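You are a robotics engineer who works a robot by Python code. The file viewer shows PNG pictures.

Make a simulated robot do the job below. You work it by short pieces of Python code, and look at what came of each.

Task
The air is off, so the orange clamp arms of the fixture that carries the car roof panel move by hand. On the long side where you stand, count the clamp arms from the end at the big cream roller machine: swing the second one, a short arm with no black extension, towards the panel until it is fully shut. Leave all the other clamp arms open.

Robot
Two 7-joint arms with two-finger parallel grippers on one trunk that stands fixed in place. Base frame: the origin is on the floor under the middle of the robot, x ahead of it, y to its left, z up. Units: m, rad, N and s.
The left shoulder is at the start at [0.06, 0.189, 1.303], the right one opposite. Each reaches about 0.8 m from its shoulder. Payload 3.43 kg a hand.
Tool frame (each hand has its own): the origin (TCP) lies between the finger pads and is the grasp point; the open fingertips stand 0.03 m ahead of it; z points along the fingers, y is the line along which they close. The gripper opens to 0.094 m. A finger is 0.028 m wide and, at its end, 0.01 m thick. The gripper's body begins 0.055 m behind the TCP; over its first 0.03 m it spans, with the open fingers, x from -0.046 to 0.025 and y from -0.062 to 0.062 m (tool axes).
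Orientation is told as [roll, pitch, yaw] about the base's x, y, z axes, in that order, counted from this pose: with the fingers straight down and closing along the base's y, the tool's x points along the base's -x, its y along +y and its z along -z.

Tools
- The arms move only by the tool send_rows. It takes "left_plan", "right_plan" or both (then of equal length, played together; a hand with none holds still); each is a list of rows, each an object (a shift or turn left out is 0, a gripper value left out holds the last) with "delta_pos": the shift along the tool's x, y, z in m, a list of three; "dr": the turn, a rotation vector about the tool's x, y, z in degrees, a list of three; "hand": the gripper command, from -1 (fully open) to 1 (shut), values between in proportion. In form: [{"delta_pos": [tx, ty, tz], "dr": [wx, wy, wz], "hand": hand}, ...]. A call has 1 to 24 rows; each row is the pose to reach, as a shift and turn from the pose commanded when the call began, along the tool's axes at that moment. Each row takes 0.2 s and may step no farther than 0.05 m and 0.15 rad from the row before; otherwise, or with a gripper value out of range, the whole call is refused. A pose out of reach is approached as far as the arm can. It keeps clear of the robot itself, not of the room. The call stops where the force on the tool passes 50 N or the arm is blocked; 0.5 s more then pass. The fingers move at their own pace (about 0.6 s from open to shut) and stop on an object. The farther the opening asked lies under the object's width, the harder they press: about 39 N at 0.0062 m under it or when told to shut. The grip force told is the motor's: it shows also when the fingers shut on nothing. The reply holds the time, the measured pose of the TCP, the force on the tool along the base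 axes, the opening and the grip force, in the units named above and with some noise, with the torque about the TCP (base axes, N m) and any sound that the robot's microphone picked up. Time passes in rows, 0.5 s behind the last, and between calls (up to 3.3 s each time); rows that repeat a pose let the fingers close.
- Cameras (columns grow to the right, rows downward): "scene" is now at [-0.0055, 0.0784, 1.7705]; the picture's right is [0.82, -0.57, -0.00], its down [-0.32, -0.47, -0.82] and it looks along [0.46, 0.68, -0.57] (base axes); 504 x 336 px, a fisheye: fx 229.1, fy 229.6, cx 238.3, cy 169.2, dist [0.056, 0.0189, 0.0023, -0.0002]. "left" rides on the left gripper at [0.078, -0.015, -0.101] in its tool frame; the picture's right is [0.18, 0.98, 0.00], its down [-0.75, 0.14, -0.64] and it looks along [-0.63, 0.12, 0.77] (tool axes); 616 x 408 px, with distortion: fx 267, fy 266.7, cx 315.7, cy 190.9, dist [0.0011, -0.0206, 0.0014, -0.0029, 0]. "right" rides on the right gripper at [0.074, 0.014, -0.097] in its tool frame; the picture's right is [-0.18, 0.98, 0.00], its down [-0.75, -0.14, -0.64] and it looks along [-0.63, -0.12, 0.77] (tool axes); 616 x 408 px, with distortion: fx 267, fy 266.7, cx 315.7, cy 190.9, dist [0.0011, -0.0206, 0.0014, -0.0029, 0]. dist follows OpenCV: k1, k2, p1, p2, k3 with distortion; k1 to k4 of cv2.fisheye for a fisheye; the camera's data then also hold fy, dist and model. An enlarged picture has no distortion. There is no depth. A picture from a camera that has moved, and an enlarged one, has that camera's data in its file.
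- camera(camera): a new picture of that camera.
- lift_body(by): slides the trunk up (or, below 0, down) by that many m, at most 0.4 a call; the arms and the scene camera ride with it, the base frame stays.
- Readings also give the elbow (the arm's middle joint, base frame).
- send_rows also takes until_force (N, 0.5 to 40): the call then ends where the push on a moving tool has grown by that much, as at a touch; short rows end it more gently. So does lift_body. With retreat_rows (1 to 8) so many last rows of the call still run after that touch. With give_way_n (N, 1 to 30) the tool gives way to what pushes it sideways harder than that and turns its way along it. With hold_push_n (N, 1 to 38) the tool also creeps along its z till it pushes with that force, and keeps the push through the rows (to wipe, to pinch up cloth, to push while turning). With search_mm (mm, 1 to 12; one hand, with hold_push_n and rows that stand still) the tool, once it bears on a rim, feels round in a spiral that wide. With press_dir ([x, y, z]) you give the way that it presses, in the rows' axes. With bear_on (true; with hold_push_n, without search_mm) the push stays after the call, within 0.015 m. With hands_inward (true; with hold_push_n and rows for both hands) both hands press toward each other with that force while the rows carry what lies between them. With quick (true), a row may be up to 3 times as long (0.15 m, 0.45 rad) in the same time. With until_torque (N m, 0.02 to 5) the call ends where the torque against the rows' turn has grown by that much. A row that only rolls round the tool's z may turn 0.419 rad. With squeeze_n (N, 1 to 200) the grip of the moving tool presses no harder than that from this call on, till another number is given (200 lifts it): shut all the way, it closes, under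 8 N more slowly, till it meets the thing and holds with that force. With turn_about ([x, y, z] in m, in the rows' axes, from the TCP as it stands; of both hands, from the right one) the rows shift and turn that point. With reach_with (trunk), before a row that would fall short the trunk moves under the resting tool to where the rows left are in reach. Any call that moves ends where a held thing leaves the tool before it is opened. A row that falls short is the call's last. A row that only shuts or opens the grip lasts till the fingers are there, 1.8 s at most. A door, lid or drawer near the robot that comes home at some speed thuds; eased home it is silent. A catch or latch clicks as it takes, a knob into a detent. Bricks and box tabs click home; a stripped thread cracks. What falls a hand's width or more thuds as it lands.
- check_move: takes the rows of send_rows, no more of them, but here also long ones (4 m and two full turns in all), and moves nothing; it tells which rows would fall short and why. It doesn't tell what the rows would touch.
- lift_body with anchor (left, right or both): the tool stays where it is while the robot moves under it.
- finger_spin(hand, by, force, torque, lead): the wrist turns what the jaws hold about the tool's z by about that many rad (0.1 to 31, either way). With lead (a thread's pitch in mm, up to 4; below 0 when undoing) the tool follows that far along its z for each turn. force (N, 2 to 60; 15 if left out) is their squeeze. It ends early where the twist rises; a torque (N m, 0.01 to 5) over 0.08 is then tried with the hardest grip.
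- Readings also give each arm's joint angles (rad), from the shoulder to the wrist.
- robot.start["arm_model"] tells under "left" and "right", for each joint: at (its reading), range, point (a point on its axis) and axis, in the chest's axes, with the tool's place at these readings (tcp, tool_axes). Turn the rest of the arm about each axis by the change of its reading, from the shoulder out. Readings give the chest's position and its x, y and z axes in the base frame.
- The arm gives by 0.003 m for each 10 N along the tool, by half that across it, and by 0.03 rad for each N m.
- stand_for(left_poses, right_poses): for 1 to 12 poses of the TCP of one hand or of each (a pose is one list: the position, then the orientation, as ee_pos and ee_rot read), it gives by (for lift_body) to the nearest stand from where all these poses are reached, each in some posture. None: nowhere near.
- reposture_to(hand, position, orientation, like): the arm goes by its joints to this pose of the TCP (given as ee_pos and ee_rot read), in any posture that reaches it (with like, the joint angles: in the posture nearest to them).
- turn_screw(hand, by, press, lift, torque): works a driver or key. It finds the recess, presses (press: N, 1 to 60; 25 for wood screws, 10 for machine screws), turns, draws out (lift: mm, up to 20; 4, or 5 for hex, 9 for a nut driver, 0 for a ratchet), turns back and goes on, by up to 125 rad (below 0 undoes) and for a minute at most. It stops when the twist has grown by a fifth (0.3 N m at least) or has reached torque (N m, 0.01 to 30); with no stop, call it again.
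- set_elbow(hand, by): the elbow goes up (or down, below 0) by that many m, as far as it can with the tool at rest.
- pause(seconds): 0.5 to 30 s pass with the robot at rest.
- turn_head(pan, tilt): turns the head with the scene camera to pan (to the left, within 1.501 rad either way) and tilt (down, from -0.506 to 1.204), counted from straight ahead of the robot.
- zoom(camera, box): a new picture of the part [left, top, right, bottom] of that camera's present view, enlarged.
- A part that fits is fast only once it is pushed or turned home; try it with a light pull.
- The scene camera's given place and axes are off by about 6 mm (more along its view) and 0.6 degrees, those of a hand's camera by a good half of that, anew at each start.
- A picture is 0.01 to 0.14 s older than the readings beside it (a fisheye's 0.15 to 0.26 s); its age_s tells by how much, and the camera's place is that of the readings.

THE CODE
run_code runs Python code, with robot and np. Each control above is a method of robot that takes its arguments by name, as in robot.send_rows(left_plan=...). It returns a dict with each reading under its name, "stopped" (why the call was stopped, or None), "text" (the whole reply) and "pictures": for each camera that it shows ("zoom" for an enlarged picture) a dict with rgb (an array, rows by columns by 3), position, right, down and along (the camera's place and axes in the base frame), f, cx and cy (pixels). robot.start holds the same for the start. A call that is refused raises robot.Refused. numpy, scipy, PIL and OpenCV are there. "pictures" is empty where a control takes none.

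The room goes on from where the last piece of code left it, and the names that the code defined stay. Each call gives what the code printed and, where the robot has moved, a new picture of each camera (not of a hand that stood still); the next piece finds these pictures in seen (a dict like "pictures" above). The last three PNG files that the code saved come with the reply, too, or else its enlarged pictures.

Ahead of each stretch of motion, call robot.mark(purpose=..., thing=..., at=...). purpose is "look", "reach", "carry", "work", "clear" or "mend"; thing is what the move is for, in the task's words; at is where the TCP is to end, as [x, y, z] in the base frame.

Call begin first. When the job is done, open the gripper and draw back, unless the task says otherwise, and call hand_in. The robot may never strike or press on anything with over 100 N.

Request:
begin()

```text
The code runs in /workdir/runs/start0.
time: 0.0
left_ee_pos: [0.2605, 0.3223, 1.0695]
left_ee_rot: [-0.002, 0.001, 0.001]
left_wrist_force: [-1.4, -0.5, -0.4]
left_wrist_torque: [0.0, -0.03, 0.03]
left_grip_width: 0.094
left_grip_force: 0.0
left_joint angles: [0.586, 0.04, 0.86, 2.044, 0.0, 0.197, -0.586]
left_elbow: [0.1875, 0.2736, 1.5322]
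right_ee_pos: [0.414, -0.0102, 1.141]
right_ee_rot: [-0.003, 0.001, 0.001]
right_wrist_force: [-0.2, 0.3, 0.4]
right_wrist_torque: [0.03, 0.02, 0.0]
right_grip_width: 0.0939
right_grip_force: 0.1
right_joint angles: [-0.466, 0.311, 0.564, 1.562, 0.0, 0.707, 0.464]
right_elbow: [0.231, -0.1018, 1.5312]
trunk travel left (down, up): [-0.875, 0.115]
chest position: [-0.0008, 0.001, 1.3025]
chest axes: [[1.0, 0.0004, -0.0011], [-0.0004, 1.0, -0.0009], [0.0011, 0.0009, 1.0]]
head pan, tilt: [0.97, 0.604]
at 0 s; pictures: scene, right, left
```

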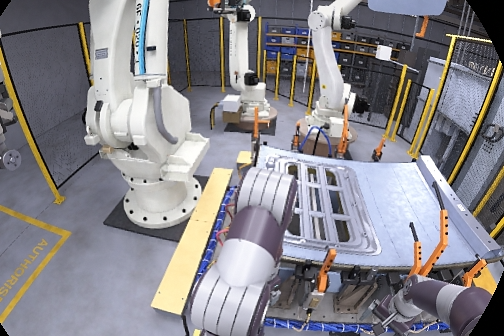

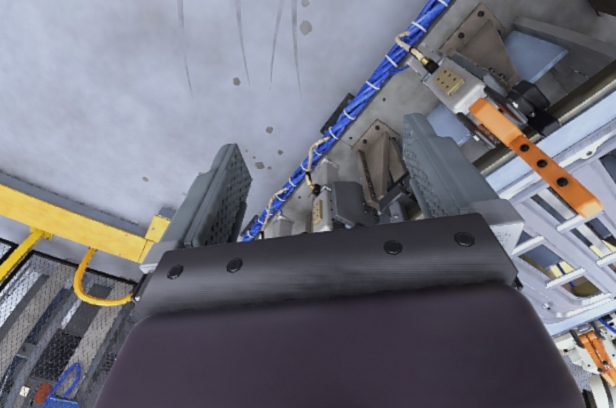

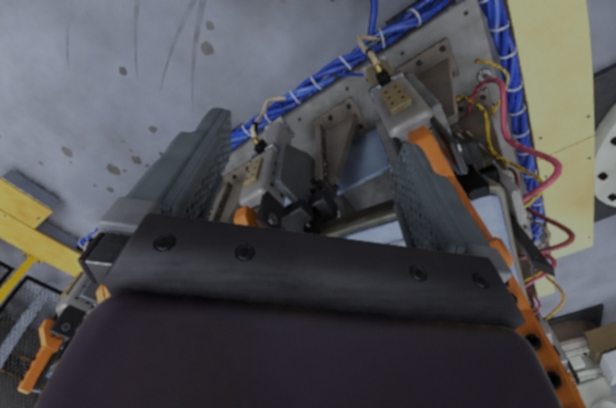

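```python
import cv2, json
from PIL import Image
print(robot.start.keys())
for k,p in robot.start['pictures'].items():
    print(k,{a:(b if a!='rgb' else b.shape) for a,b in p.items()})
print(robot.start['arm_model'])
z1=robot.zoom(camera='scene',box=[170,120,400,336])
z2=robot.zoom(camera='scene',box=[280,200,504,336])
print(z1['text'])
```

```text
dict_keys(['stopped', 'text', 'time', 'left_ee_pos', 'left_ee_rot', 'left_wrist_force', 'left_wrist_torque', 'left_grip_width', 'left_grip_force', 'left_joint angles', 'left_elbow', 'right_ee_pos', 'right_ee_rot', 'right_wrist_force', 'right_wrist_torque', 'right_grip_width', 'right_grip_force', 'right_joint angles', 'right_elbow', 'trunk travel left (down, up)', 'chest position', 'chest axes', 'head pan, tilt', 'pictures', 'arm_model'])
scene {'position': array([-0.0055,  0.0784,  1.7705]), 'right': array([ 8.250e-01, -5.651e-01, -4.000e-04]), 'down': array([-0.3221, -0.4696, -0.8221]), 'along': array([ 0.4644,  0.6783, -0.5694]), 'f': 229.1, 'cx': 238.3, 'cy': 169.2, 'fy': 229.6, 'dist': array([ 0.056 ,  0.0189,  0.0023, -0.0002]), 'model': 'fisheye', 'age_s': 0.207, 'rgb': (336, 504, 3)}
right {'position': array([0.3399, 0.0039, 1.2379]), 'right': array([ 0.1827,  0.9832, -0.0012]), 'down': array([ 0.7541, -0.1393,  0.6418]), 'along': array([ 0.6309, -0.1182, -0.7668]), 'f': 267.0, 'cx': 315.7, 'cy': 190.9, 'fy': 266.7, 'dist': array([ 0.0011, -0.0206,  0.0014, -0.0029,  0.    ]), 'model': 'radial', 'age_s': 0.041, 'rgb': (408, 616, 3)}
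left {'position': array([0.182 , 0.3069, 1.1707]), 'right': array([-0.1866,  0.9825, -0.0015]), 'down': array([0.7532, 0.144 , 0.6418]), 'along': array([ 0.6308,  0.1187, -0.7668]), 'f': 267.0, 'cx': 315.7, 'cy': 190.9, 'fy': 266.7, 'dist': array([ 0.0011, -0.0206,  0.0014, -0.0029,  0.    ]), 'model': 'radial', 'age_s': 0.03, 'rgb': (408, 616, 3)}
{'left': {'at': [0.58643, 0.03927, 0.86027, 2.04413, -0.00017, 0.19792, -0.58591], 'range': [[-2.25147, 2.25147], [-0.31416, 2.70526], [-0.45379, 1.65806], [0.03491, 2.56563], [-2.86234, 2.86234], [-2.00713, 0.95993], [-3.00197, 3.00197]], 'point': [[0.0587, 0.1877, -0.0994], [0.0586, 0.1876, 0.0006], [0.0636, 0.191, 0.1593], [0.185, 0.2716, 0.2311], [0.2276, 0.2999, 0.1531], [0.2579, 0.3201, -0.0272], [0.258, 0.3202, -0.0972]], 'axis': [[-0.0011, -0.0009, 1.0], [-0.5534, 0.8329, 0.0001], [-0.5534, 0.8329, 0.0001], [-0.5534, 0.8329, 0.0001], [-0.1649, -0.1097, 0.9802], [-0.5533, 0.833, 0.0002], [-0.0011, -0.0009, 1.0]], 'slides': [False, False, False, False, False, False, False], 'tcp': [0.2581, 0.3203, -0.2322], 'tool_axes': [[-1.0, -0.0004, -0.0011], [-0.0004, 1.0, 0.0009], [0.0011, 0.0009, -1.0]]}, 'right': {'at': [-0.46548, 0.31049, 0.56304, 1.5619, -0.00017, 0.70633, 0.46513], 'range': [[-2.25147, 2.25147], [-0.31416, 2.70526], [-0.45379, 1.65806], [0.03491, 2.56563], [-2.86234, 2.86234], [-2.00713, 0.95993], [-3.00197, 3.00197]], 'point': [[0.0587, -0.1899, -0.0997], [0.0586, -0.19, 0.0003], [0.1017, -0.1684, 0.1515], [0.2303, -0.1038, 0.2271], [0.3041, -0.0667, 0.1839], [0.4109, -0.013, 0.0441], [0.411, -0.013, -0.0259]], 'axis': [[0.0011, 0.0009, -1.0], [-0.4489, 0.8936, 0.0003], [-0.4489, 0.8936, 0.0003], [-0.4489, 0.8936, 0.0003], [0.5807, 0.292, -0.76], [-0.449, 0.8935, 0.0003], [0.001, 0.0008, -1.0]], 'slides': [False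, False, False, False, False, False, False], 'tcp': [0.4111, -0.0129, -0.1609], 'tool_axes': [[-1.0, -0.0005, -0.001], [-0.0005, 1.0, 0.0008], [0.001, 0.0008, -1.0]]}}
1.65 times; it has an f, cx and cy of its own
at 0 s; pictures: 002_zoom.png, 003_zoom.png
```

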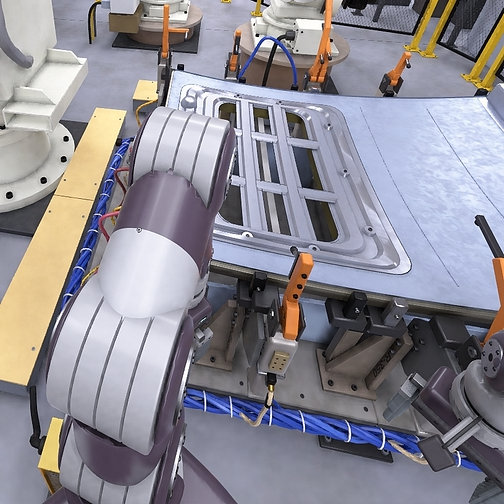

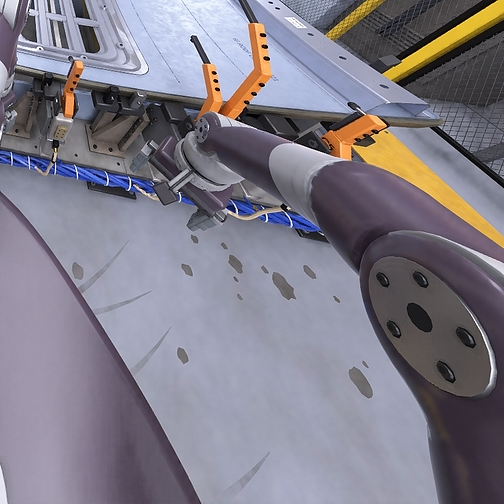

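```python
S0=robot.start['pictures']
za=robot.zoom(camera='scene',box=[295,240,355,320])
zb=robot.zoom(camera='right',box=[400,30,616,246])
zc=robot.zoom(camera='left',box=[330,20,616,408])
for z in (za,zb,zc):
    print({a:(b if a!='rgb' else b.shape) for a,b in z['pictures']['zoom'].items()})
```

```text
{'position': array([-0.0055,  0.0784,  1.7705]), 'right': array([ 8.250e-01, -5.651e-01, -4.000e-04]), 'down': array([-0.3221, -0.4696, -0.8221]), 'along': array([ 0.4644,  0.6783, -0.5694]), 'f': 1037.8, 'cx': -207.5, 'cy': -334.6, 'age_s': 0.207, 'rgb': (504, 504, 3)}
{'position': array([0.3399, 0.0039, 1.2379]), 'right': array([ 0.1827,  0.9832, -0.0012]), 'down': array([ 0.7541, -0.1393,  0.6418]), 'along': array([ 0.6309, -0.1182, -0.7668]), 'f': 467.3, 'cx': -55.6, 'cy': 310.1, 'age_s': 0.041, 'rgb': (411, 616, 3)}
{'position': array([0.182 , 0.3069, 1.1707]), 'right': array([-0.1866,  0.9825, -0.0015]), 'down': array([0.7532, 0.144 , 0.6418]), 'along': array([ 0.6308,  0.1187, -0.7668]), 'f': 246.4, 'cx': 208.5, 'cy': 175.2, 'age_s': 0.03, 'rgb': (411, 616, 3)}
at 0 s; pictures: 004_zoom.png, 005_zoom.png, 006_zoom.png
```

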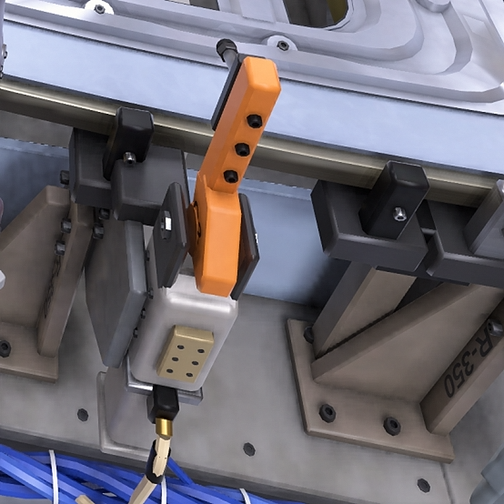

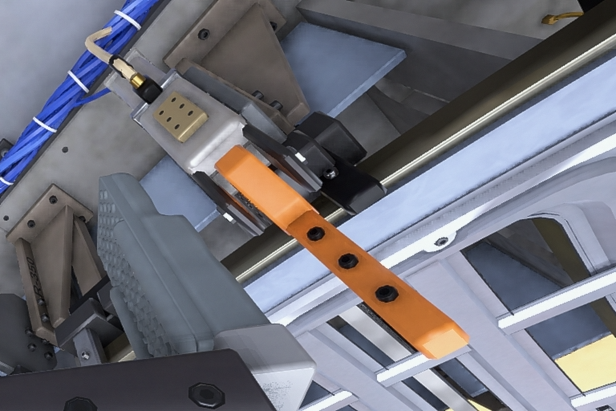

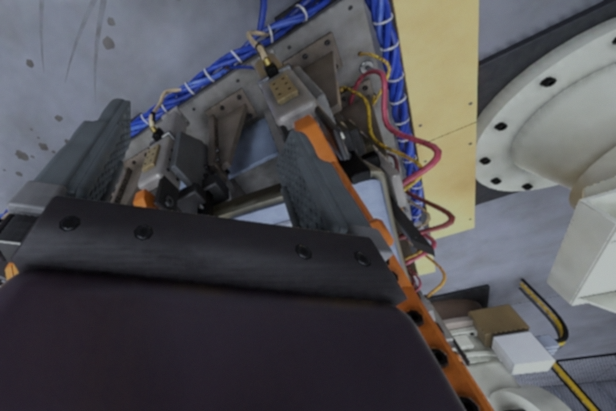

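```python
np.set_printoptions(precision=4,suppress=True)
def ray(p,u,v):
    if 'model' in p and p.get('dist') is not None:
        K=np.array([[p['f'],0,p['cx']],[0,p.get('fy',p['f']),p['cy']],[0,0,1.]])
        pt=np.array([[[u,v]]],float)
        if p['model']=='fisheye': x,y=cv2.fisheye.undistortPoints(pt,K,np.array(p['dist'],float))[0,0]
        else: x,y=cv2.undistortPoints(pt,K,np.array(p['dist'],float))[0,0]
    else:
        x,y=(u-p['cx'])/p['f'],(v-p['cy'])/p['f']
    d=np.array(p['along'])+x*np.array(p['right'])+y*np.array(p['down'])
    return np.array(p['position']),d/np.linalg.norm(d)
def tri(*obs):
    A=np.zeros((3,3));b=np.zeros(3);rs=[ray(*o) for o in obs]
    for o,d in rs:
        M=np.eye(3)-np.outer(d,d);A+=M;b+=M@o
    X=np.linalg.solve(A,b)
    return X,[round(float(np.linalg.norm(np.cross(X-o,d))),4) for o,d in rs]
def proj(p,X):
    X=np.atleast_2d(X)-np.array(p['position'])
    c=np.stack([X@p['right'],X@p['down'],X@p['along']],1)
    if 'model' in p and p.get('dist') is not None:
        K=np.array([[p['f'],0,p['cx']],[0,p.get('fy',p['f']),p['cy']],[0,0,1.]])
        if p['model']=='fisheye': return cv2.fisheye.projectPoints(c[None],np.zeros(3),np.zeros(3),K,np.array(p['dist'],float))[0].reshape(-1,2)
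        return cv2.projectPoints(c,np.zeros(3),np.zeros(3),K,np.array(p['dist'],float))[0].reshape(-1,2)
    return np.stack([p['cx']+p['f']*c[:,0]/c[:,2],p['cy']+p['f']*c[:,1]/c[:,2]],1)
A=za['pictures']['zoom'];B=zb['pictures']['zoom'];C=zc['pictures']['zoom']
for n,a,b in [('b1',(231,177),(316,234)),('b2',(242,150),(347,261)),('b3',(255,121),(386,294)),
              ('pivL',(167,223),(301,157)),('pivR',(256,238),(229,217)),('heelL',(198,290),(240,146)),('heelR',(230,296),(215,168)),
              ('plate',(184,354),(180,115)),('panelbolt',(283,45),(441,241)),('blockbolt',(130,158),(331,174)),('blockbolt2',(400,214),(85,355))]:
    print(n,*tri((A,*a),(B,*b)))
zd=robot.zoom(camera='scene',box=[305,243,345,300])
ze=robot.zoom(camera='right',box=[455,75,616,230])
zf=robot.zoom(camera='left',box=[200,120,350,240])
```

```text
b1 [0.581  0.2627 0.9067] [0.0057, 0.0057]
b2 [0.5826 0.2638 0.9442] [0.0052, 0.0052]
b3 [0.5831 0.2639 0.9847] [0.0045, 0.0045]
pivL [0.5535 0.2875 0.8242] [0.0068, 0.0068]
pivR [0.5997 0.2311 0.8352] [0.0053, 0.0053]
heelL [0.5381 0.238  0.8111] [0.0081, 0.0081]
heelR [0.5547 0.2182 0.8142] [0.0076, 0.0076]
plate [0.5478 0.2303 0.6898] [0.0082, 0.0082]
panelbolt [0.5775 0.2776 1.0165] [0.0421, 0.0421]
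blockbolt [0.6089 0.3636 0.7672] [0.0071, 0.0071]
blockbolt2 [0.7364 0.1322 0.8434] [0.0434, 0.0434]
at 0 s; pictures: 007_zoom.png, 008_zoom.png, 009_zoom.png
```

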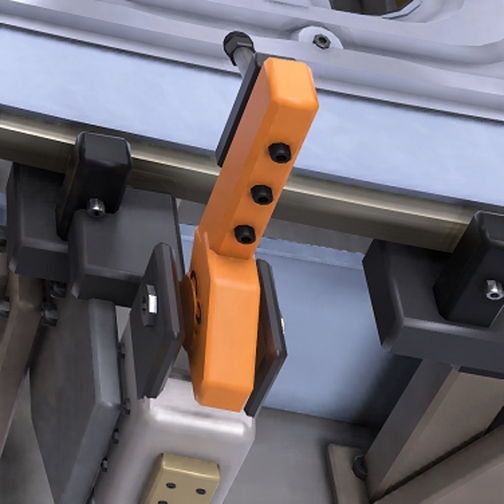

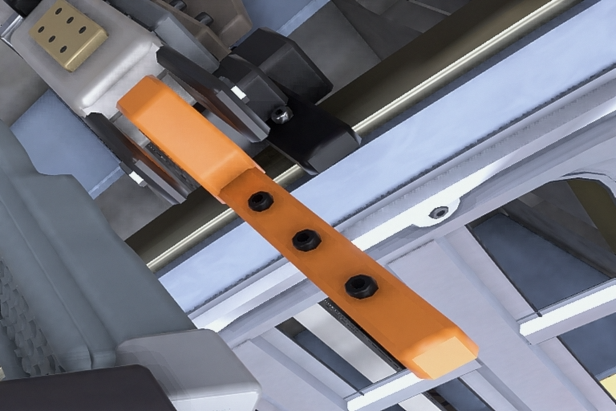

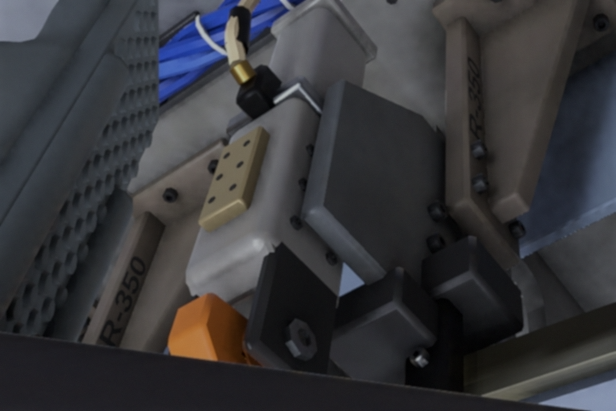

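```python
D=zd['pictures']['zoom'];E=ze['pictures']['zoom'];F=zf['pictures']['zoom']
for n,f,e,d in [('pivL',(301,338),(239,92),(152,304)),('blockbolt',(420,357),(281,115),(97,208))]:
    print(n,'LR',*tri((F,*f),(E,*e)),'LS',*tri((F,*f),(D,*d)),'RS',*tri((E,*e),(D,*d)),'all',*tri((F,*f),(E,*e),(D,*d)))
print('plate',tri((F,233,178),(E,68,33)),tri((F,233,178),(A,184,354)))
for n,e,d in [('b1',(260,201),(245,234)),('b2',(306,240),(262,195)),('b3',(360,287),(280,153)),('pivR',(137,179),(283,325)),('tipc',(445,358),(290,80)),('panelbolt',(438,213),(322,41)),('tipbackL',(413,356),(272,97)),('tipbackR',(458,335),(272,97)),('tipbackR2',(413,356),(316,105))]:
    print(n,*tri((E,*e),(D,*d)))
# direction of rail in right picture / scene
def plane_hit(p,u,v,z):
    o,d=ray(p,u,v);return o+d*(z-o[2])/d[2]
for z in (0.8,0.85):
    a=plane_hit(E,150,266,z);b=plane_hit(E,560,3,z);print(a,b,np.degrees(np.arctan2(*(b-a)[[1,0]])))
    a=plane_hit(D,0,135,z);b=plane_hit(D,470,225,z);print(a,b,np.degrees(np.arctan2(*(b-a)[[1,0]])))
zg=robot.zoom(camera='scene',box=[380,190,504,320])
zh=robot.zoom(camera='scene',box=[230,90,400,180])
```

```text
pivL LR [0.5648 0.2963 0.8119] [0.0027, 0.0027] LS [0.5543 0.2918 0.8148] [0.0044, 0.0044] RS [0.5532 0.287  0.8246] [0.0066, 0.0066] all [0.5592 0.2929 0.8139] [0.0023, 0.0066, 0.0076]
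blockbolt LR [0.6207 0.372  0.7587] [0.0, 0.0] LS [0.5963 0.364  0.7784] [0.0052, 0.0052] RS [0.6088 0.3635 0.766 ] [0.0065, 0.0065] all [0.6123 0.3676 0.7627] [0.0045, 0.0052, 0.0083]
plate (array([0.5558, 0.2352, 0.6852]), [0.0023, 0.0023]) (array([0.5453, 0.2314, 0.6879]), [0.0059, 0.0059])
b1 [0.5826 0.2641 0.9043] [0.0052, 0.0052]
b2 [0.5824 0.264  0.9446] [0.005, 0.005]
b3 [0.5833 0.2644 0.9841] [0.0047, 0.0047]
pivR [0.6006 0.2313 0.835 ] [0.0055, 0.0055]
tipc [0.5962 0.2784 1.0228] [0.0045, 0.0045]
panelbolt [0.5781 0.278  1.0159] [0.0417, 0.0417]
tipbackL [0.5991 0.2796 1.0084] [0.0121, 0.0121]
tipbackR [0.5813 0.2778 1.0219] [0.0057, 0.0057]
tipbackR2 [0.5905 0.2606 1.0258] [0.0032, 0.0032]
[0.716  0.2789 0.8   ] [0.5495 0.4855 0.8   ] 128.87453621731706
[0.5668 0.4257 0.8   ] [0.7728 0.2071 0.8   ] -46.71040370604319
[0.673  0.2475 0.85  ] [0.5255 0.4305 0.85  ] 128.87453621731706
[0.5374 0.4078 0.85  ] [0.7327 0.2005 0.85  ] -46.71040370604319
at 0 s; pictures: 010_zoom.png, 011_zoom.png
```

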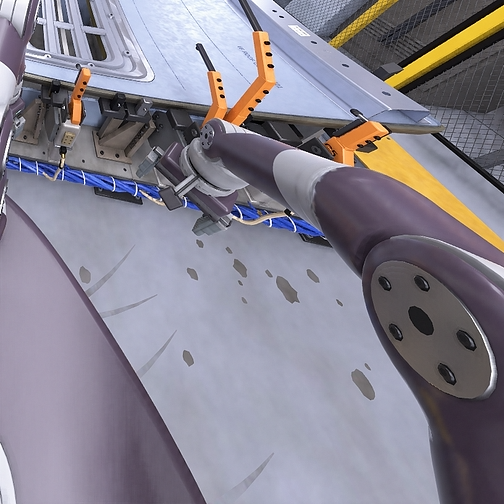

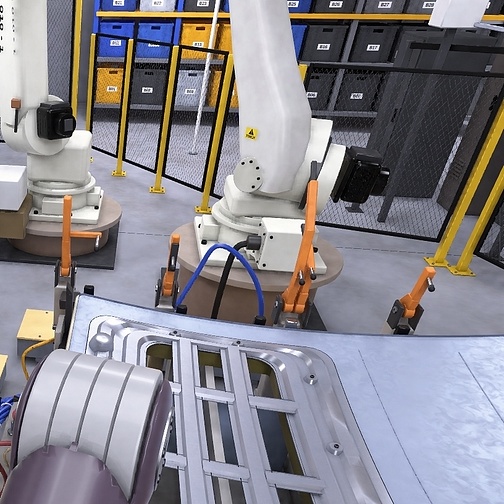

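```python
zi=robot.zoom(camera='scene',box=[280,215,390,285])
zj=robot.zoom(camera='right',box=[470,130,616,330])
zk=robot.zoom(camera='left',box=[360,30,560,260])
```

```text
at 0 s; pictures: 012_zoom.png, 013_zoom.png, 014_zoom.png
```

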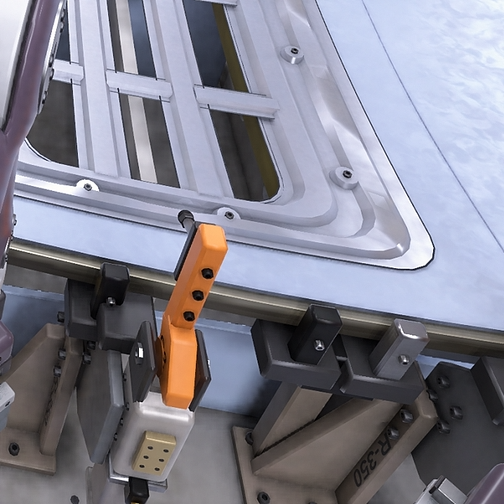

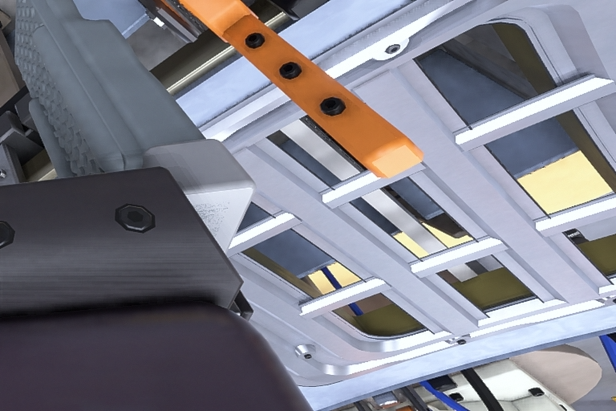

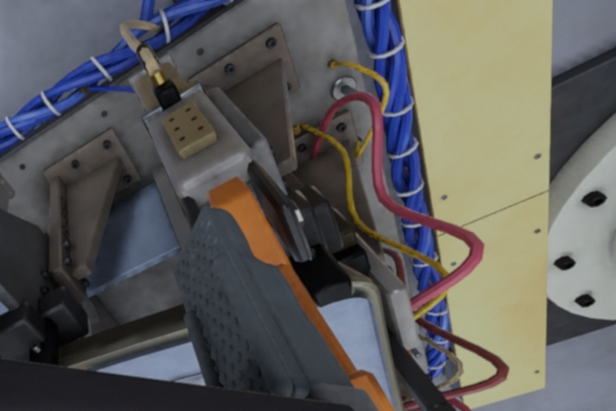

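```python
I=zi['pictures']['zoom'];J=zj['pictures']['zoom'];Kk=zk['pictures']['zoom']
print('panelbolt',tri((I,88,186),(J,393,49)),tri((I,229,215),(J,393,49)))
ang=np.radians(40.5);n=np.array([np.cos(ang),np.sin(ang),0]);t=np.array([-np.sin(ang),np.cos(ang),0]);up=np.array([0,0,1.])
P0=np.array([0.578,0.259,0.828])
def loc(X):X=np.array(X)-P0;return np.array([X@n,X@t,X@up])
def onplane(p,u,v,toff=0.):
    o,d=ray(p,u,v);s=((P0+toff*t-o)@t)/(d@t);return o+s*d
for nm,uv in [('pad',(238,45)),('b1',(245,234)),('b3',(280,153)),('tip',(290,80))]:
    print(nm,[loc(onplane(D,*uv,k)) for k in (-0.005,0,0.005)])
for nm,uv in [('b1',(260,201)),('b3',(360,287)),('tip',(445,358))]:
    print(nm,[loc(onplane(E,*uv,k)) for k in (-0.005,0,0.005)])
# first clamp: plate at z .686
X=plane_hit(Kk,189,129,0.686);print('plate1',X,loc(X))
X=plane_hit(F,233,178,0.686);print('plate2',X,loc(X))
L0=S0['left']
for uv in [(420,130),(498,243),(530,320),(557,376)]:
    X=onplane(L0,*uv,loc(plane_hit(Kk,189,129,0.686))[1]);print(uv,X,loc(X))
```

```text
panelbolt (array([0.7041, 0.4943, 0.7896]), [0.0055, 0.0055]) (array([0.5775, 0.2779, 1.0163]), [0.0417, 0.0417])
pad [array([ 0.148 , -0.005 ,  0.0584]), array([ 0.1336, -0.    ,  0.0764]), array([0.1192, 0.005 , 0.0943])]
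b1 [array([ 0.0258, -0.005 ,  0.0397]), array([ 0.0139, -0.    ,  0.058 ]), array([0.002 , 0.005 , 0.0763])]
b3 [array([ 0.0268, -0.005 ,  0.1238]), array([ 0.0149, -0.    ,  0.1404]), array([0.003, 0.005, 0.157])]
tip [array([ 0.053 , -0.005 ,  0.1562]), array([0.0405, 0.    , 0.1721]), array([0.0281, 0.005 , 0.1881])]
b1 [array([-0.0157, -0.005 ,  0.1028]), array([0.0325, 0.    , 0.058 ]), array([0.0807, 0.005 , 0.0133])]
b3 [array([-0.0127, -0.005 ,  0.1744]), array([0.036 , 0.    , 0.1401]), array([0.0846, 0.005 , 0.1058])]
tip [array([-0.0159, -0.005 ,  0.2222]), array([0.0323, 0.    , 0.1949]), array([0.0804, 0.005 , 0.1675])]
plate1 [0.3336 0.4859 0.686 ] [-0.0385  0.3312 -0.142 ]
plate2 [0.5527 0.2344 0.686 ] [-0.0352 -0.0022 -0.142 ]
(420, 130) [0.3152 0.4702 0.8539] [-0.0626  0.3312  0.0259]
(498, 243) [0.3012 0.4581 1.053 ] [-0.0812  0.3312  0.225 ]
(530, 320) [0.3363 0.4882 1.0885] [-0.035   0.3312  0.2605]
(557, 376) [0.3453 0.4958 1.121 ] [-0.0232  0.3312  0.293 ]
at 0 s; pictures: none, as the robot has not moved
```

```python
from scipy.spatial.transform import Rotation as Rot, Slerp
from scipy.optimize import least_squares
R0=np.diag([-1.,1,-1])
def Rof(rpy):return Rot.from_euler('xyz',rpy).as_matrix()@R0
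def rpyof(R):return Rot.from_matrix(R@R0.T).as_euler('xyz')
def Rtool(head,tilt):return Rof([0,-np.radians(tilt),np.radians(head)])
AM=robot.start['arm_model']['left']
def fk(q,chest):
    R=np.eye(3);p=np.zeros(3);pts=[]
    for i in range(7):
        a=np.array(AM['axis'][i]);a/=np.linalg.norm(a);c=np.array(AM['point'][i])
        pts.append(R@c+p+chest)
        Ri=Rot.from_rotvec(a*(q[i]-AM['at'][i])).as_matrix()
        p=R@(c-Ri@c)+p;R=R@Ri
    return R@np.array(AM['tcp'])+p+chest,R@np.array(AM['tool_axes']).T,np.array(pts)
rng=np.array(AM['range'])
def ik(X,R,q0,chest):
    def f(q):
        p,Rr,_=fk(q,chest);return np.r_[(p-X)*100,Rot.from_matrix(Rr@R.T).as_rotvec()*30,(q-q0)*0.02]
    s=least_squares(f,np.clip(q0,rng[:,0]+.03,rng[:,1]-.03),bounds=(rng[:,0]+.02,rng[:,1]-.02));return s.x,np.linalg.norm(s.fun[:6])
def arcpose(phi,r=0.168,off=0.008):
    ph=np.radians(phi)
    e=np.sin(ph)*n+np.cos(ph)*up;m=np.cos(ph)*n-np.sin(ph)*up
    tilt=52-22*min(phi,80)/80
    R=Rtool(np.degrees(ang),tilt)
    tip=P0+r*e+off*m
    return tip-0.03*R[:,2],R
for dz in (0,-0.08,-0.12,-0.16,-0.2):
    q=np.array(AM['at']);ch=np.array([0,0,1.3025+dz]);print(dz)
    for phi in (0,30,60,75,95):
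        X,R=arcpose(phi);q,e=ik(X,R,q,ch);print('  ',phi,X,q.round(2),round(e,2))
poses=[list(map(float,np.r_[arcpose(p)[0],rpyof(arcpose(p)[1])])) for p in (0,30,60,80,95)]
print(robot.stand_for(left_poses=poses)['text'])
```

```text
0
   0 [0.5661 0.2488 1.0145] [-0.11  0.82  0.67  1.37  1.04 -0.73 -0.31] 0.0
   30 [0.6314 0.3046 0.9912] [ 0.05  1.1   0.36  1.17  1.28 -0.45 -0.75] 0.0
   60 [0.6784 0.3448 0.9295] [ 0.15  1.62 -0.05  0.77  2.23 -0.4  -1.8 ] 0.0
   75 [0.6911 0.3556 0.8894] [ 0.18  1.98 -0.21  0.34  2.66 -0.59 -2.27] 1.36
   95 [0.6933 0.3575 0.8314] [ 0.19  2.06 -0.21  0.34  2.63 -0.49 -2.24] 4.09
-0.08
   0 [0.5661 0.2488 1.0145] [-0.11  0.61  0.61  1.53  1.15 -0.68 -0.46] 0.0
   30 [0.6314 0.3046 0.9912] [ 0.05  0.9   0.31  1.33  1.45 -0.44 -0.93] 0.0
   60 [0.6784 0.3448 0.9295] [ 0.15  1.35  0.    1.    2.24 -0.4  -1.81] 0.0
   75 [0.6911 0.3556 0.8894] [ 0.18  1.62 -0.12  0.69  2.6  -0.53 -2.2 ] 0.0
   95 [0.6933 0.3575 0.8314] [ 0.18  1.94 -0.21  0.34  2.72 -0.64 -2.34] 1.04
-0.12
   0 [0.5661 0.2488 1.0145] [-0.11  0.52  0.55  1.61  1.23 -0.66 -0.57] 0.0
   30 [0.6314 0.3046 0.9912] [ 0.05  0.83  0.26  1.4   1.58 -0.43 -1.07] 0.0
   60 [0.6784 0.3448 0.9295] [ 0.15  1.24  0.01  1.06  2.3  -0.42 -1.87] 0.0
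   75 [0.6911 0.3556 0.8894] [ 0.18  1.47 -0.09  0.81  2.59 -0.53 -2.19] 0.0
   95 [0.6933 0.3575 0.8314] [ 0.18  1.79 -0.18  0.47  2.72 -0.65 -2.33] 0.0
-0.16
   0 [0.5661 0.2488 1.0145] [-0.11  0.45  0.47  1.67  1.33 -0.63 -0.7 ] 0.0
   30 [0.6314 0.3046 0.9912] [ 0.05  0.76  0.21  1.44  1.73 -0.44 -1.24] 0.0
   60 [0.6784 0.3448 0.9295] [ 0.15  1.15  0.    1.1   2.38 -0.46 -1.96] 0.0
   75 [0.6911 0.3556 0.8894] [ 0.18  1.36 -0.07  0.89  2.62 -0.55 -2.22] 0.0
   95 [0.6933 0.3575 0.8314] [ 0.18  1.57 -0.11  0.69  2.67 -0.58 -2.28] 0.0
-0.2
   0 [0.5661 0.2488 1.0145] [-0.11  0.39  0.4   1.71  1.46 -0.62 -0.85] 0.0
   30 [0.6314 0.3046 0.9912] [ 0.05  0.7   0.16  1.47  1.9  -0.46 -1.43] 0.0
   60 [0.6784 0.3448 0.9295] [ 0.15  1.07 -0.    1.12  2.46 -0.51 -2.05] 0.0
   75 [0.6911 0.3556 0.8894] [ 0.18  1.26 -0.06  0.93  2.65 -0.59 -2.26] 0.0
   95 [0.6933 0.3575 0.8314] [ 0.18  1.43 -0.08  0.79  2.68 -0.59 -2.28] 0.0
by: None
at 0 s; pictures: scene
```

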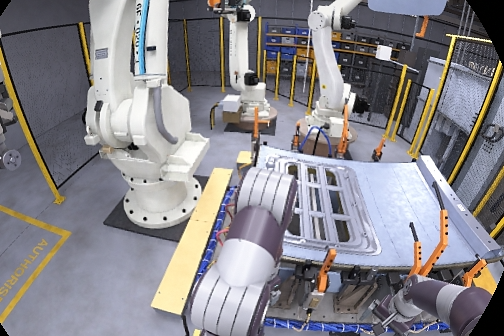

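```python
def arcpose2(phi,head,tilt,r=0.168,off=0.008):
    ph=np.radians(phi)
    e=np.sin(ph)*n+np.cos(ph)*up;m=np.cos(ph)*n-np.sin(ph)*up
    R=Rtool(head,tilt);tip=P0+r*e+off*m
    return tip-0.03*R[:,2],R
def pl(X,R):return list(map(float,np.r_[X,rpyof(R)]))
for head in (15,28,40):
  for tilt in (30,38,45,55):
    out=[]
    for phis in ([0],[75],[90],[0,30,60,75,90]):
        out.append(robot.stand_for(left_poses=[pl(*arcpose2(p,head,tilt)) for p in phis]).get('by'))
    print(head,tilt,out)
```

```text
15 30 [0.0, -0.2, -0.3, -0.2]
15 38 [0.0, -0.2, -0.3, -0.2]
15 45 [0.0, -0.2, -0.3, -0.3]
15 55 [0.0, -0.3, -0.3, -0.3]
28 30 [0.0, -0.2, -0.3, -0.2]
28 38 [0.0, -0.2, -0.3, -0.2]
28 45 [0.0, -0.2, -0.3, -0.3]
28 55 [0.0, -0.3, -0.3, -0.3]
40 30 [0.0, -0.2, None, None]
40 38 [0.0, -0.2, -0.3, -0.2]
40 45 [0.0, -0.2, -0.3, -0.2]
40 55 [0.0, -0.3, -0.3, -0.3]
at 0 s; pictures: scene
```

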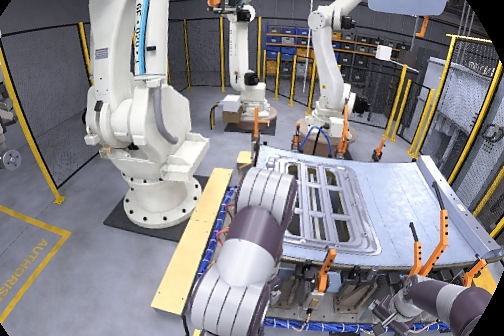

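```python
def W(a,b,z):X=P0+a*n+b*t;X[2]=z;return X
def overlay(p,pts,name,scale=2):
    im=cv2.resize(p['rgb'],None,fx=scale,fy=scale,interpolation=cv2.INTER_CUBIC).copy()
    for X,c in pts:
        u,v=proj(p,X)[0]
        if abs(u)<5000 and abs(v)<5000: cv2.circle(im,(int((u+.5)*scale),int((v+.5)*scale)),4,c,-1)
    Image.fromarray(im).save(name)
pts=[(W(-0.05,b,1.05),(255,0,0)) for b in np.arange(0.15,0.34,0.03)]
pts+=[(np.array([0.414,-0.01,z]),(0,255,0)) for z in np.arange(0.8,1.12,0.05)]
pts+=[(np.array([0.26,0.322,z]),(0,255,255)) for z in np.arange(0.75,1.05,0.05)]
overlay(S0['scene'],pts,'o_s.png');overlay(S0['right'],pts,'o_r.png');overlay(S0['left'],pts,'o_l.png')
def Rside(tilt,a=None):
    a=ang if a is None else a
    nn=np.array([np.cos(a),np.sin(a),0]);tt=np.array([-np.sin(a),np.cos(a),0]);ta=np.radians(tilt)
    z=np.sin(ta)*nn-np.cos(ta)*up
    return np.stack([tt,np.cross(z,tt),z],1)
def arcpose3(phi,tilt,r=0.168,off=0.008):
    ph=np.radians(phi);e=np.sin(ph)*n+np.cos(ph)*up;m=np.cos(ph)*n-np.sin(ph)*up
    R=Rside(tilt);return P0+r*e+off*m-0.03*R[:,2],R
for dz in (-0.2,-0.25):
    ch=np.array([0,0,1.3025+dz]);q=np.array(AM['at']);X0,Ra,_=fk(q,ch)
    X1,R1=arcpose3(0,42,off=-0.045)
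    sl=Slerp([0,1],Rot.from_matrix([Ra,R1]));print(dz)
    for s in np.linspace(0,1,7):
        X=X0+(X1-X0)*s;q,e=ik(X,sl(s).as_matrix(),q,ch);print('  ',round(s,2),X,q.round(2),round(e,2))
    for phi in (0,20,40,60,80,90,97):
        X,R=arcpose3(phi,42-5*phi/90);q,e=ik(X,R,q,ch);print('  ',phi,X,q.round(2),round(e,2))
for tl in (35,38,42):
    print(tl,robot.stand_for(left_poses=[pl(*arcpose3(p,tl)) for p in (0,30,60,80,95)]).get('by'))
```

```text
-0.2
   0.0 [0.2581 0.3203 0.8703] [ 0.59  0.04  0.86  2.04 -0.    0.2  -0.59] 0.0
   0.17 [0.3032 0.303  0.895 ] [ 0.38 -0.11  0.96  1.94 -0.31  0.27 -0.22] 0.0
   0.33 [0.3482 0.2858 0.9196] [ 0.21 -0.2   1.03  1.82 -0.53  0.36  0.  ] 0.0
   0.5 [0.3933 0.2685 0.9443] [ 0.07 -0.21  1.06  1.69 -0.7   0.45  0.12] 0.0
   0.67 [0.4384 0.2513 0.969 ] [-0.03 -0.18  1.06  1.57 -0.84  0.52  0.17] 0.0
   0.83 [0.4834 0.234  0.9936] [-0.11 -0.12  1.04  1.44 -0.96  0.58  0.18] 0.0
   1.0 [0.5285 0.2167 1.0183] [-0.16 -0.04  1.01  1.32 -1.08  0.62  0.14] 0.0
   0 [0.5688 0.2512 1.0183] [-0.06  0.13  0.91  1.22 -1.03  0.57  0.  ] 0.0
   20 [0.6125 0.2884 1.0058] [ 0.03  0.35  0.76  1.08 -0.92  0.54 -0.18] 0.0
   40 [0.6502 0.3206 0.9746] [ 0.1   0.6   0.63  0.94 -0.82  0.52 -0.33] 0.0
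   60 [0.6774 0.3439 0.9285] [ 0.14  0.85  0.51  0.8  -0.75  0.52 -0.43] 0.0
   80 [0.691  0.3555 0.8731] [ 0.16  1.07  0.42  0.67 -0.71  0.51 -0.48] 0.0
   90 [0.692  0.3564 0.844 ] [ 0.16  1.16  0.39  0.62 -0.71  0.5  -0.47] 0.0
   97 [0.6904 0.355  0.8237] [ 0.16  1.22  0.39  0.59 -0.72  0.49 -0.46] 0.0
-0.25
   0.0 [0.2581 0.3203 0.8203] [ 0.59  0.04  0.86  2.04 -0.    0.2  -0.59] 0.0
   0.17 [0.3032 0.303  0.8533] [ 0.38 -0.11  0.92  1.97 -0.29  0.28 -0.24] 0.0
   0.33 [0.3482 0.2858 0.8863] [ 0.21 -0.19  0.94  1.87 -0.49  0.39 -0.04] 0.0
   0.5 [0.3933 0.2685 0.9193] [ 0.07 -0.2   0.93  1.76 -0.64  0.48  0.06] 0.0
   0.67 [0.4384 0.2513 0.9523] [-0.03 -0.17  0.91  1.65 -0.76  0.57  0.09] 0.0
   0.83 [0.4834 0.234  0.9853] [-0.11 -0.11  0.86  1.53 -0.87  0.63  0.06] 0.0
   1.0 [0.5285 0.2167 1.0183] [-0.16 -0.03  0.81  1.42 -0.97  0.67  0.  ] 0.0
   0 [0.5688 0.2512 1.0183] [-0.06  0.12  0.73  1.3  -0.91  0.63 -0.14] 0.0
   20 [0.6125 0.2884 1.0058] [ 0.03  0.33  0.62  1.15 -0.8   0.6  -0.32] 0.0
   40 [0.6502 0.3206 0.9746] [ 0.1   0.56  0.52  1.   -0.72  0.59 -0.45] 0.0
   60 [0.6774 0.3439 0.9285] [ 0.14  0.78  0.43  0.86 -0.66  0.58 -0.53] 0.0
   80 [0.691  0.3555 0.8731] [ 0.16  0.97  0.39  0.75 -0.65  0.55 -0.55] 0.0
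   90 [0.692  0.3564 0.844 ] [ 0.16  1.04  0.38  0.71 -0.66  0.53 -0.53] 0.0
   97 [0.6904 0.355  0.8237] [ 0.16  1.08  0.39  0.69 -0.67  0.52 -0.51] 0.0
35 -0.2
38 -0.2
42 -0.2
at 0 s; pictures: scene, o_s.png, o_r.png, o_l.png
```

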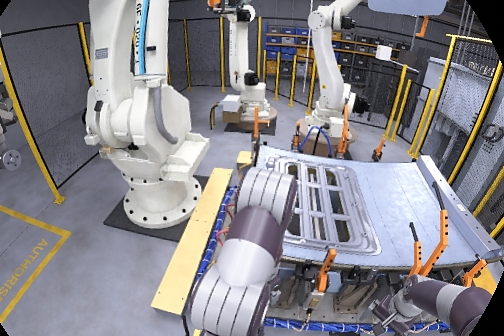

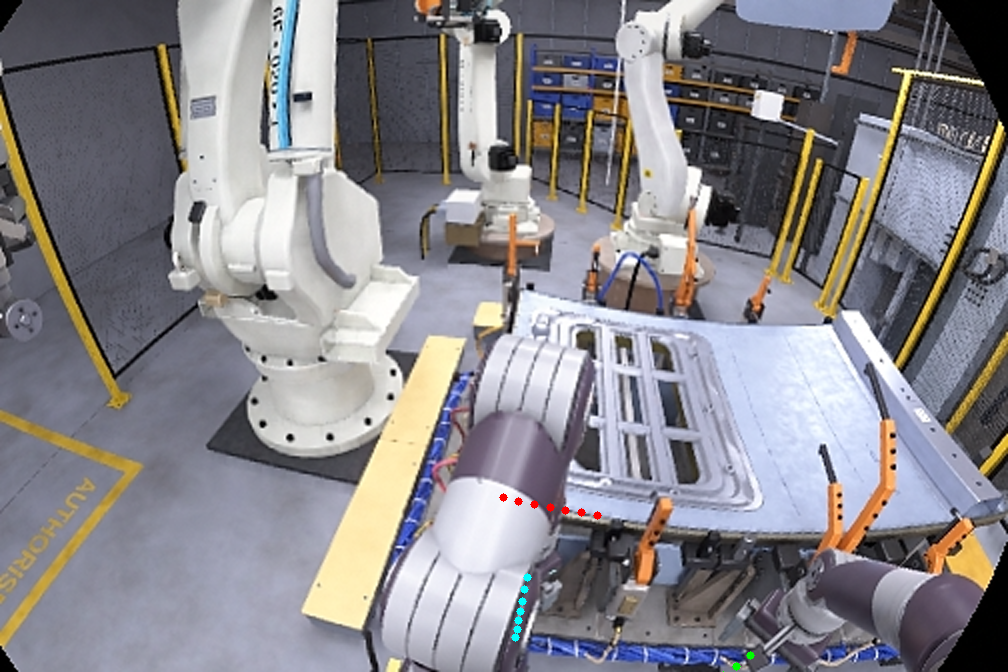

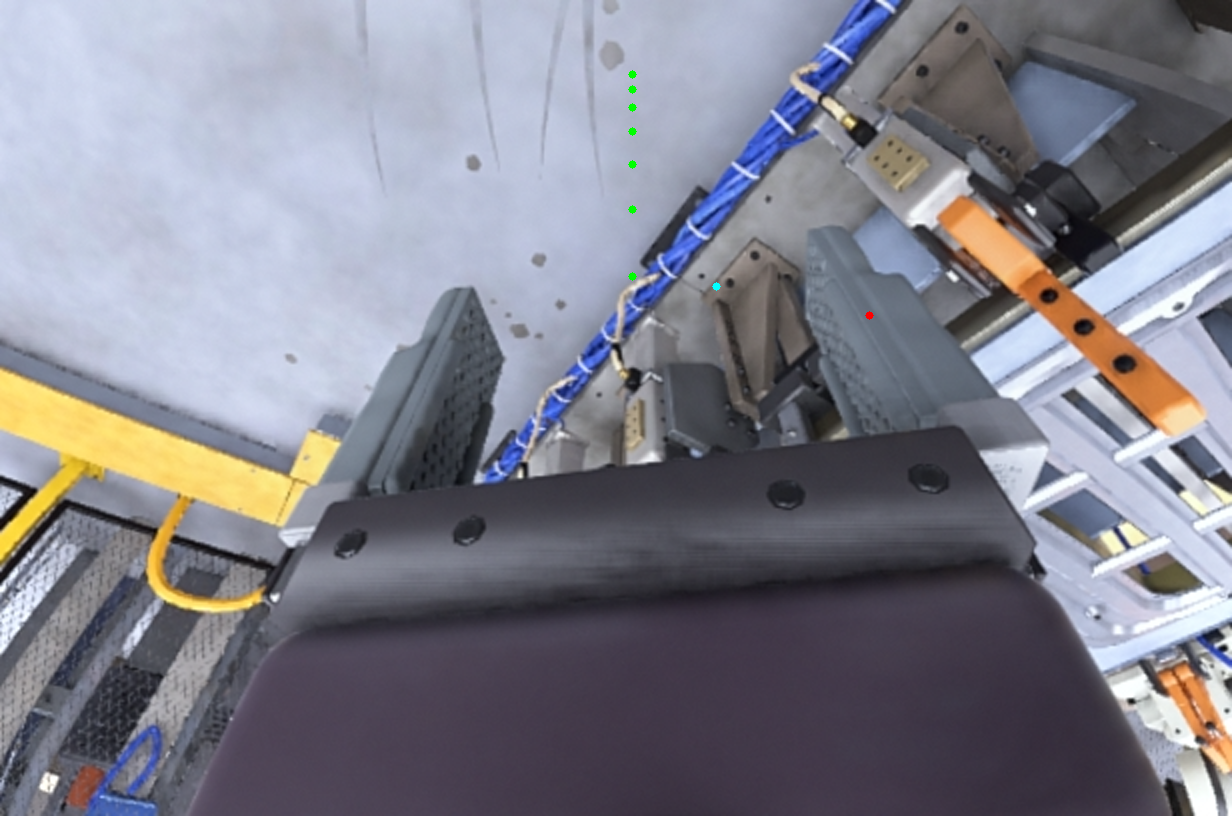

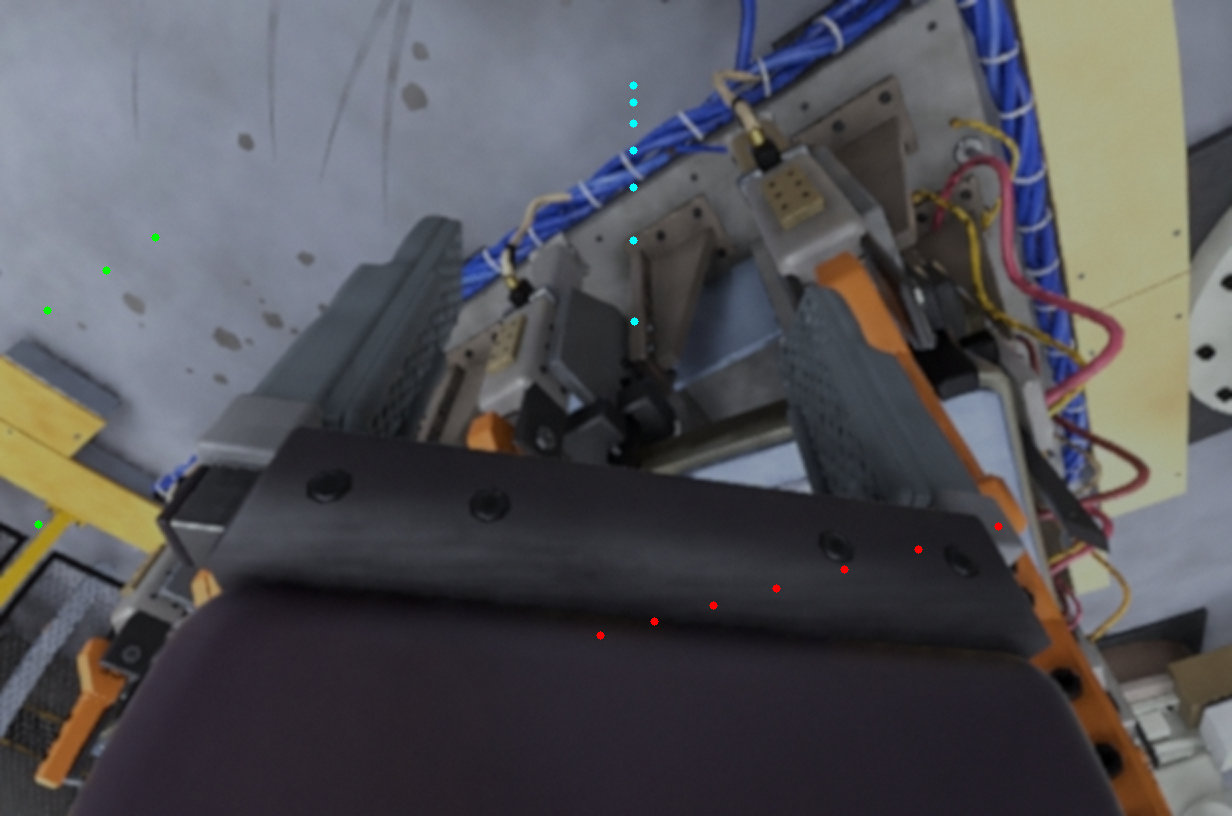

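```python
q=np.array(AM['at']);X0,Ra,_=fk(q,np.array([0,0,1.3025]))
for dz in np.arange(0,-0.26,-0.025):
    ch=np.array([0,0,1.3025+dz]);q,e=ik(X0,Ra,q,ch);print(round(dz,3),q.round(2),round(e,2),fk(q,ch)[2][3])
```

```text
0.0 [ 0.59  0.04  0.86  2.04 -0.    0.2  -0.59] 0.0 [0.185  0.2716 1.5336]
-0.025 [ 0.59 -0.03  0.81  2.08 -0.    0.28 -0.59] 0.0 [0.1679 0.2603 1.5257]
-0.05 [ 0.59 -0.09  0.75  2.12 -0.    0.36 -0.59] 0.0 [0.1503 0.2485 1.5155]
-0.075 [ 0.59 -0.15  0.7   2.14 -0.    0.46 -0.59] 0.0 [0.1325 0.2367 1.5027]
-0.1 [ 0.59 -0.2   0.64  2.15 -0.    0.55 -0.59] 0.0 [0.1152 0.2252 1.4875]
-0.125 [ 0.59 -0.24  0.58  2.15 -0.    0.65 -0.59] 0.0 [0.0989 0.2144 1.4701]
-0.15 [ 0.59 -0.27  0.53  2.14 -0.    0.74 -0.59] 0.0 [0.084  0.2045 1.4507]
-0.175 [ 0.59 -0.29  0.47  2.13 -0.    0.84 -0.59] 0.0 [0.0711 0.1959 1.4305]
-0.2 [ 0.59 -0.29  0.38  2.13 -0.    0.92 -0.59] 0.0 [0.0605 0.1888 1.4101]
-0.225 [ 0.59 -0.01 -0.21  2.41 -0.    0.94 -0.59] 0.56 [0.0556 0.1856 1.3993]
-0.25 [ 0.59 -0.05 -0.21  2.41 -0.    0.94 -0.59] 2.51 [0.0452 0.1787 1.374 ]
at 0 s; pictures: none, as the robot has not moved
```

```python
robot.mark(purpose='reach',thing='second orange clamp arm (lower the trunk to bring its swing in reach)',at=[0.2605,0.3223,1.0695])
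r=robot.lift_body(by=-0.2,anchor='left')
print(r['text'])
```

```text
time: 4.9
left_ee_pos: [0.2614, 0.3212, 1.0694]
left_ee_rot: [-0.002, 0.001, 0.001]
left_wrist_force: [-0.2, -0.4, 0.2]
left_wrist_torque: [-0.03, 0.0, 0.04]
left_grip_width: 0.094
left_grip_force: 0.1
left_joint angles: [0.586, -0.33, 0.449, 2.091, 0.0, 0.932, -0.585]
left_elbow: [0.0618, 0.19, 1.4085]
right_ee_pos: [0.4137, -0.012, 0.942]
right_ee_rot: [-0.003, 0.001, 0.001]
right_wrist_force: [-0.4, 0.3, 0.9]
right_wrist_torque: [-0.04, -0.01, -0.01]
right_grip_width: 0.0939
right_grip_force: 0.1
right_joint angles: [-0.464, 0.304, 0.585, 1.545, 0.0, 0.709, 0.464]
right_elbow: [0.2307, -0.1028, 1.3279]
trunk travel left (down, up): [-0.675, 0.315]
chest position: [-0.0004, 0.0009, 1.1045]
chest axes: [[1.0, 0.0, -0.0008], [0.0, 1.0, -0.0008], [0.0008, 0.0008, 1.0]]
head pan, tilt: [0.97, 0.604]
at 5 s; pictures: scene, right
```

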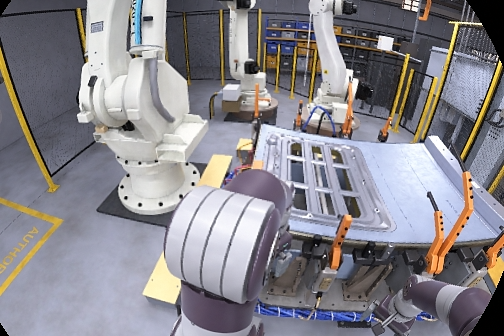

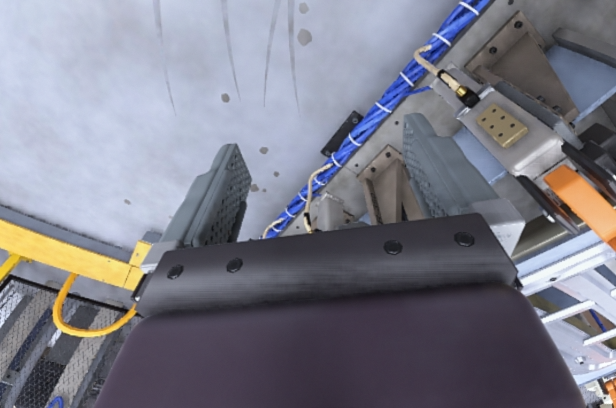

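```python
S1=dict(seen)
G=robot.zoom(camera='scene',box=[315,205,365,280])['pictures']['zoom']
H=robot.zoom(camera='right',box=[470,95,616,250])['pictures']['zoom']
M=robot.zoom(camera='scene',box=[265,130,405,270])['pictures']['zoom']
```

```text
at 5 s; pictures: 072_zoom.png, 073_zoom.png, 074_zoom.png
```

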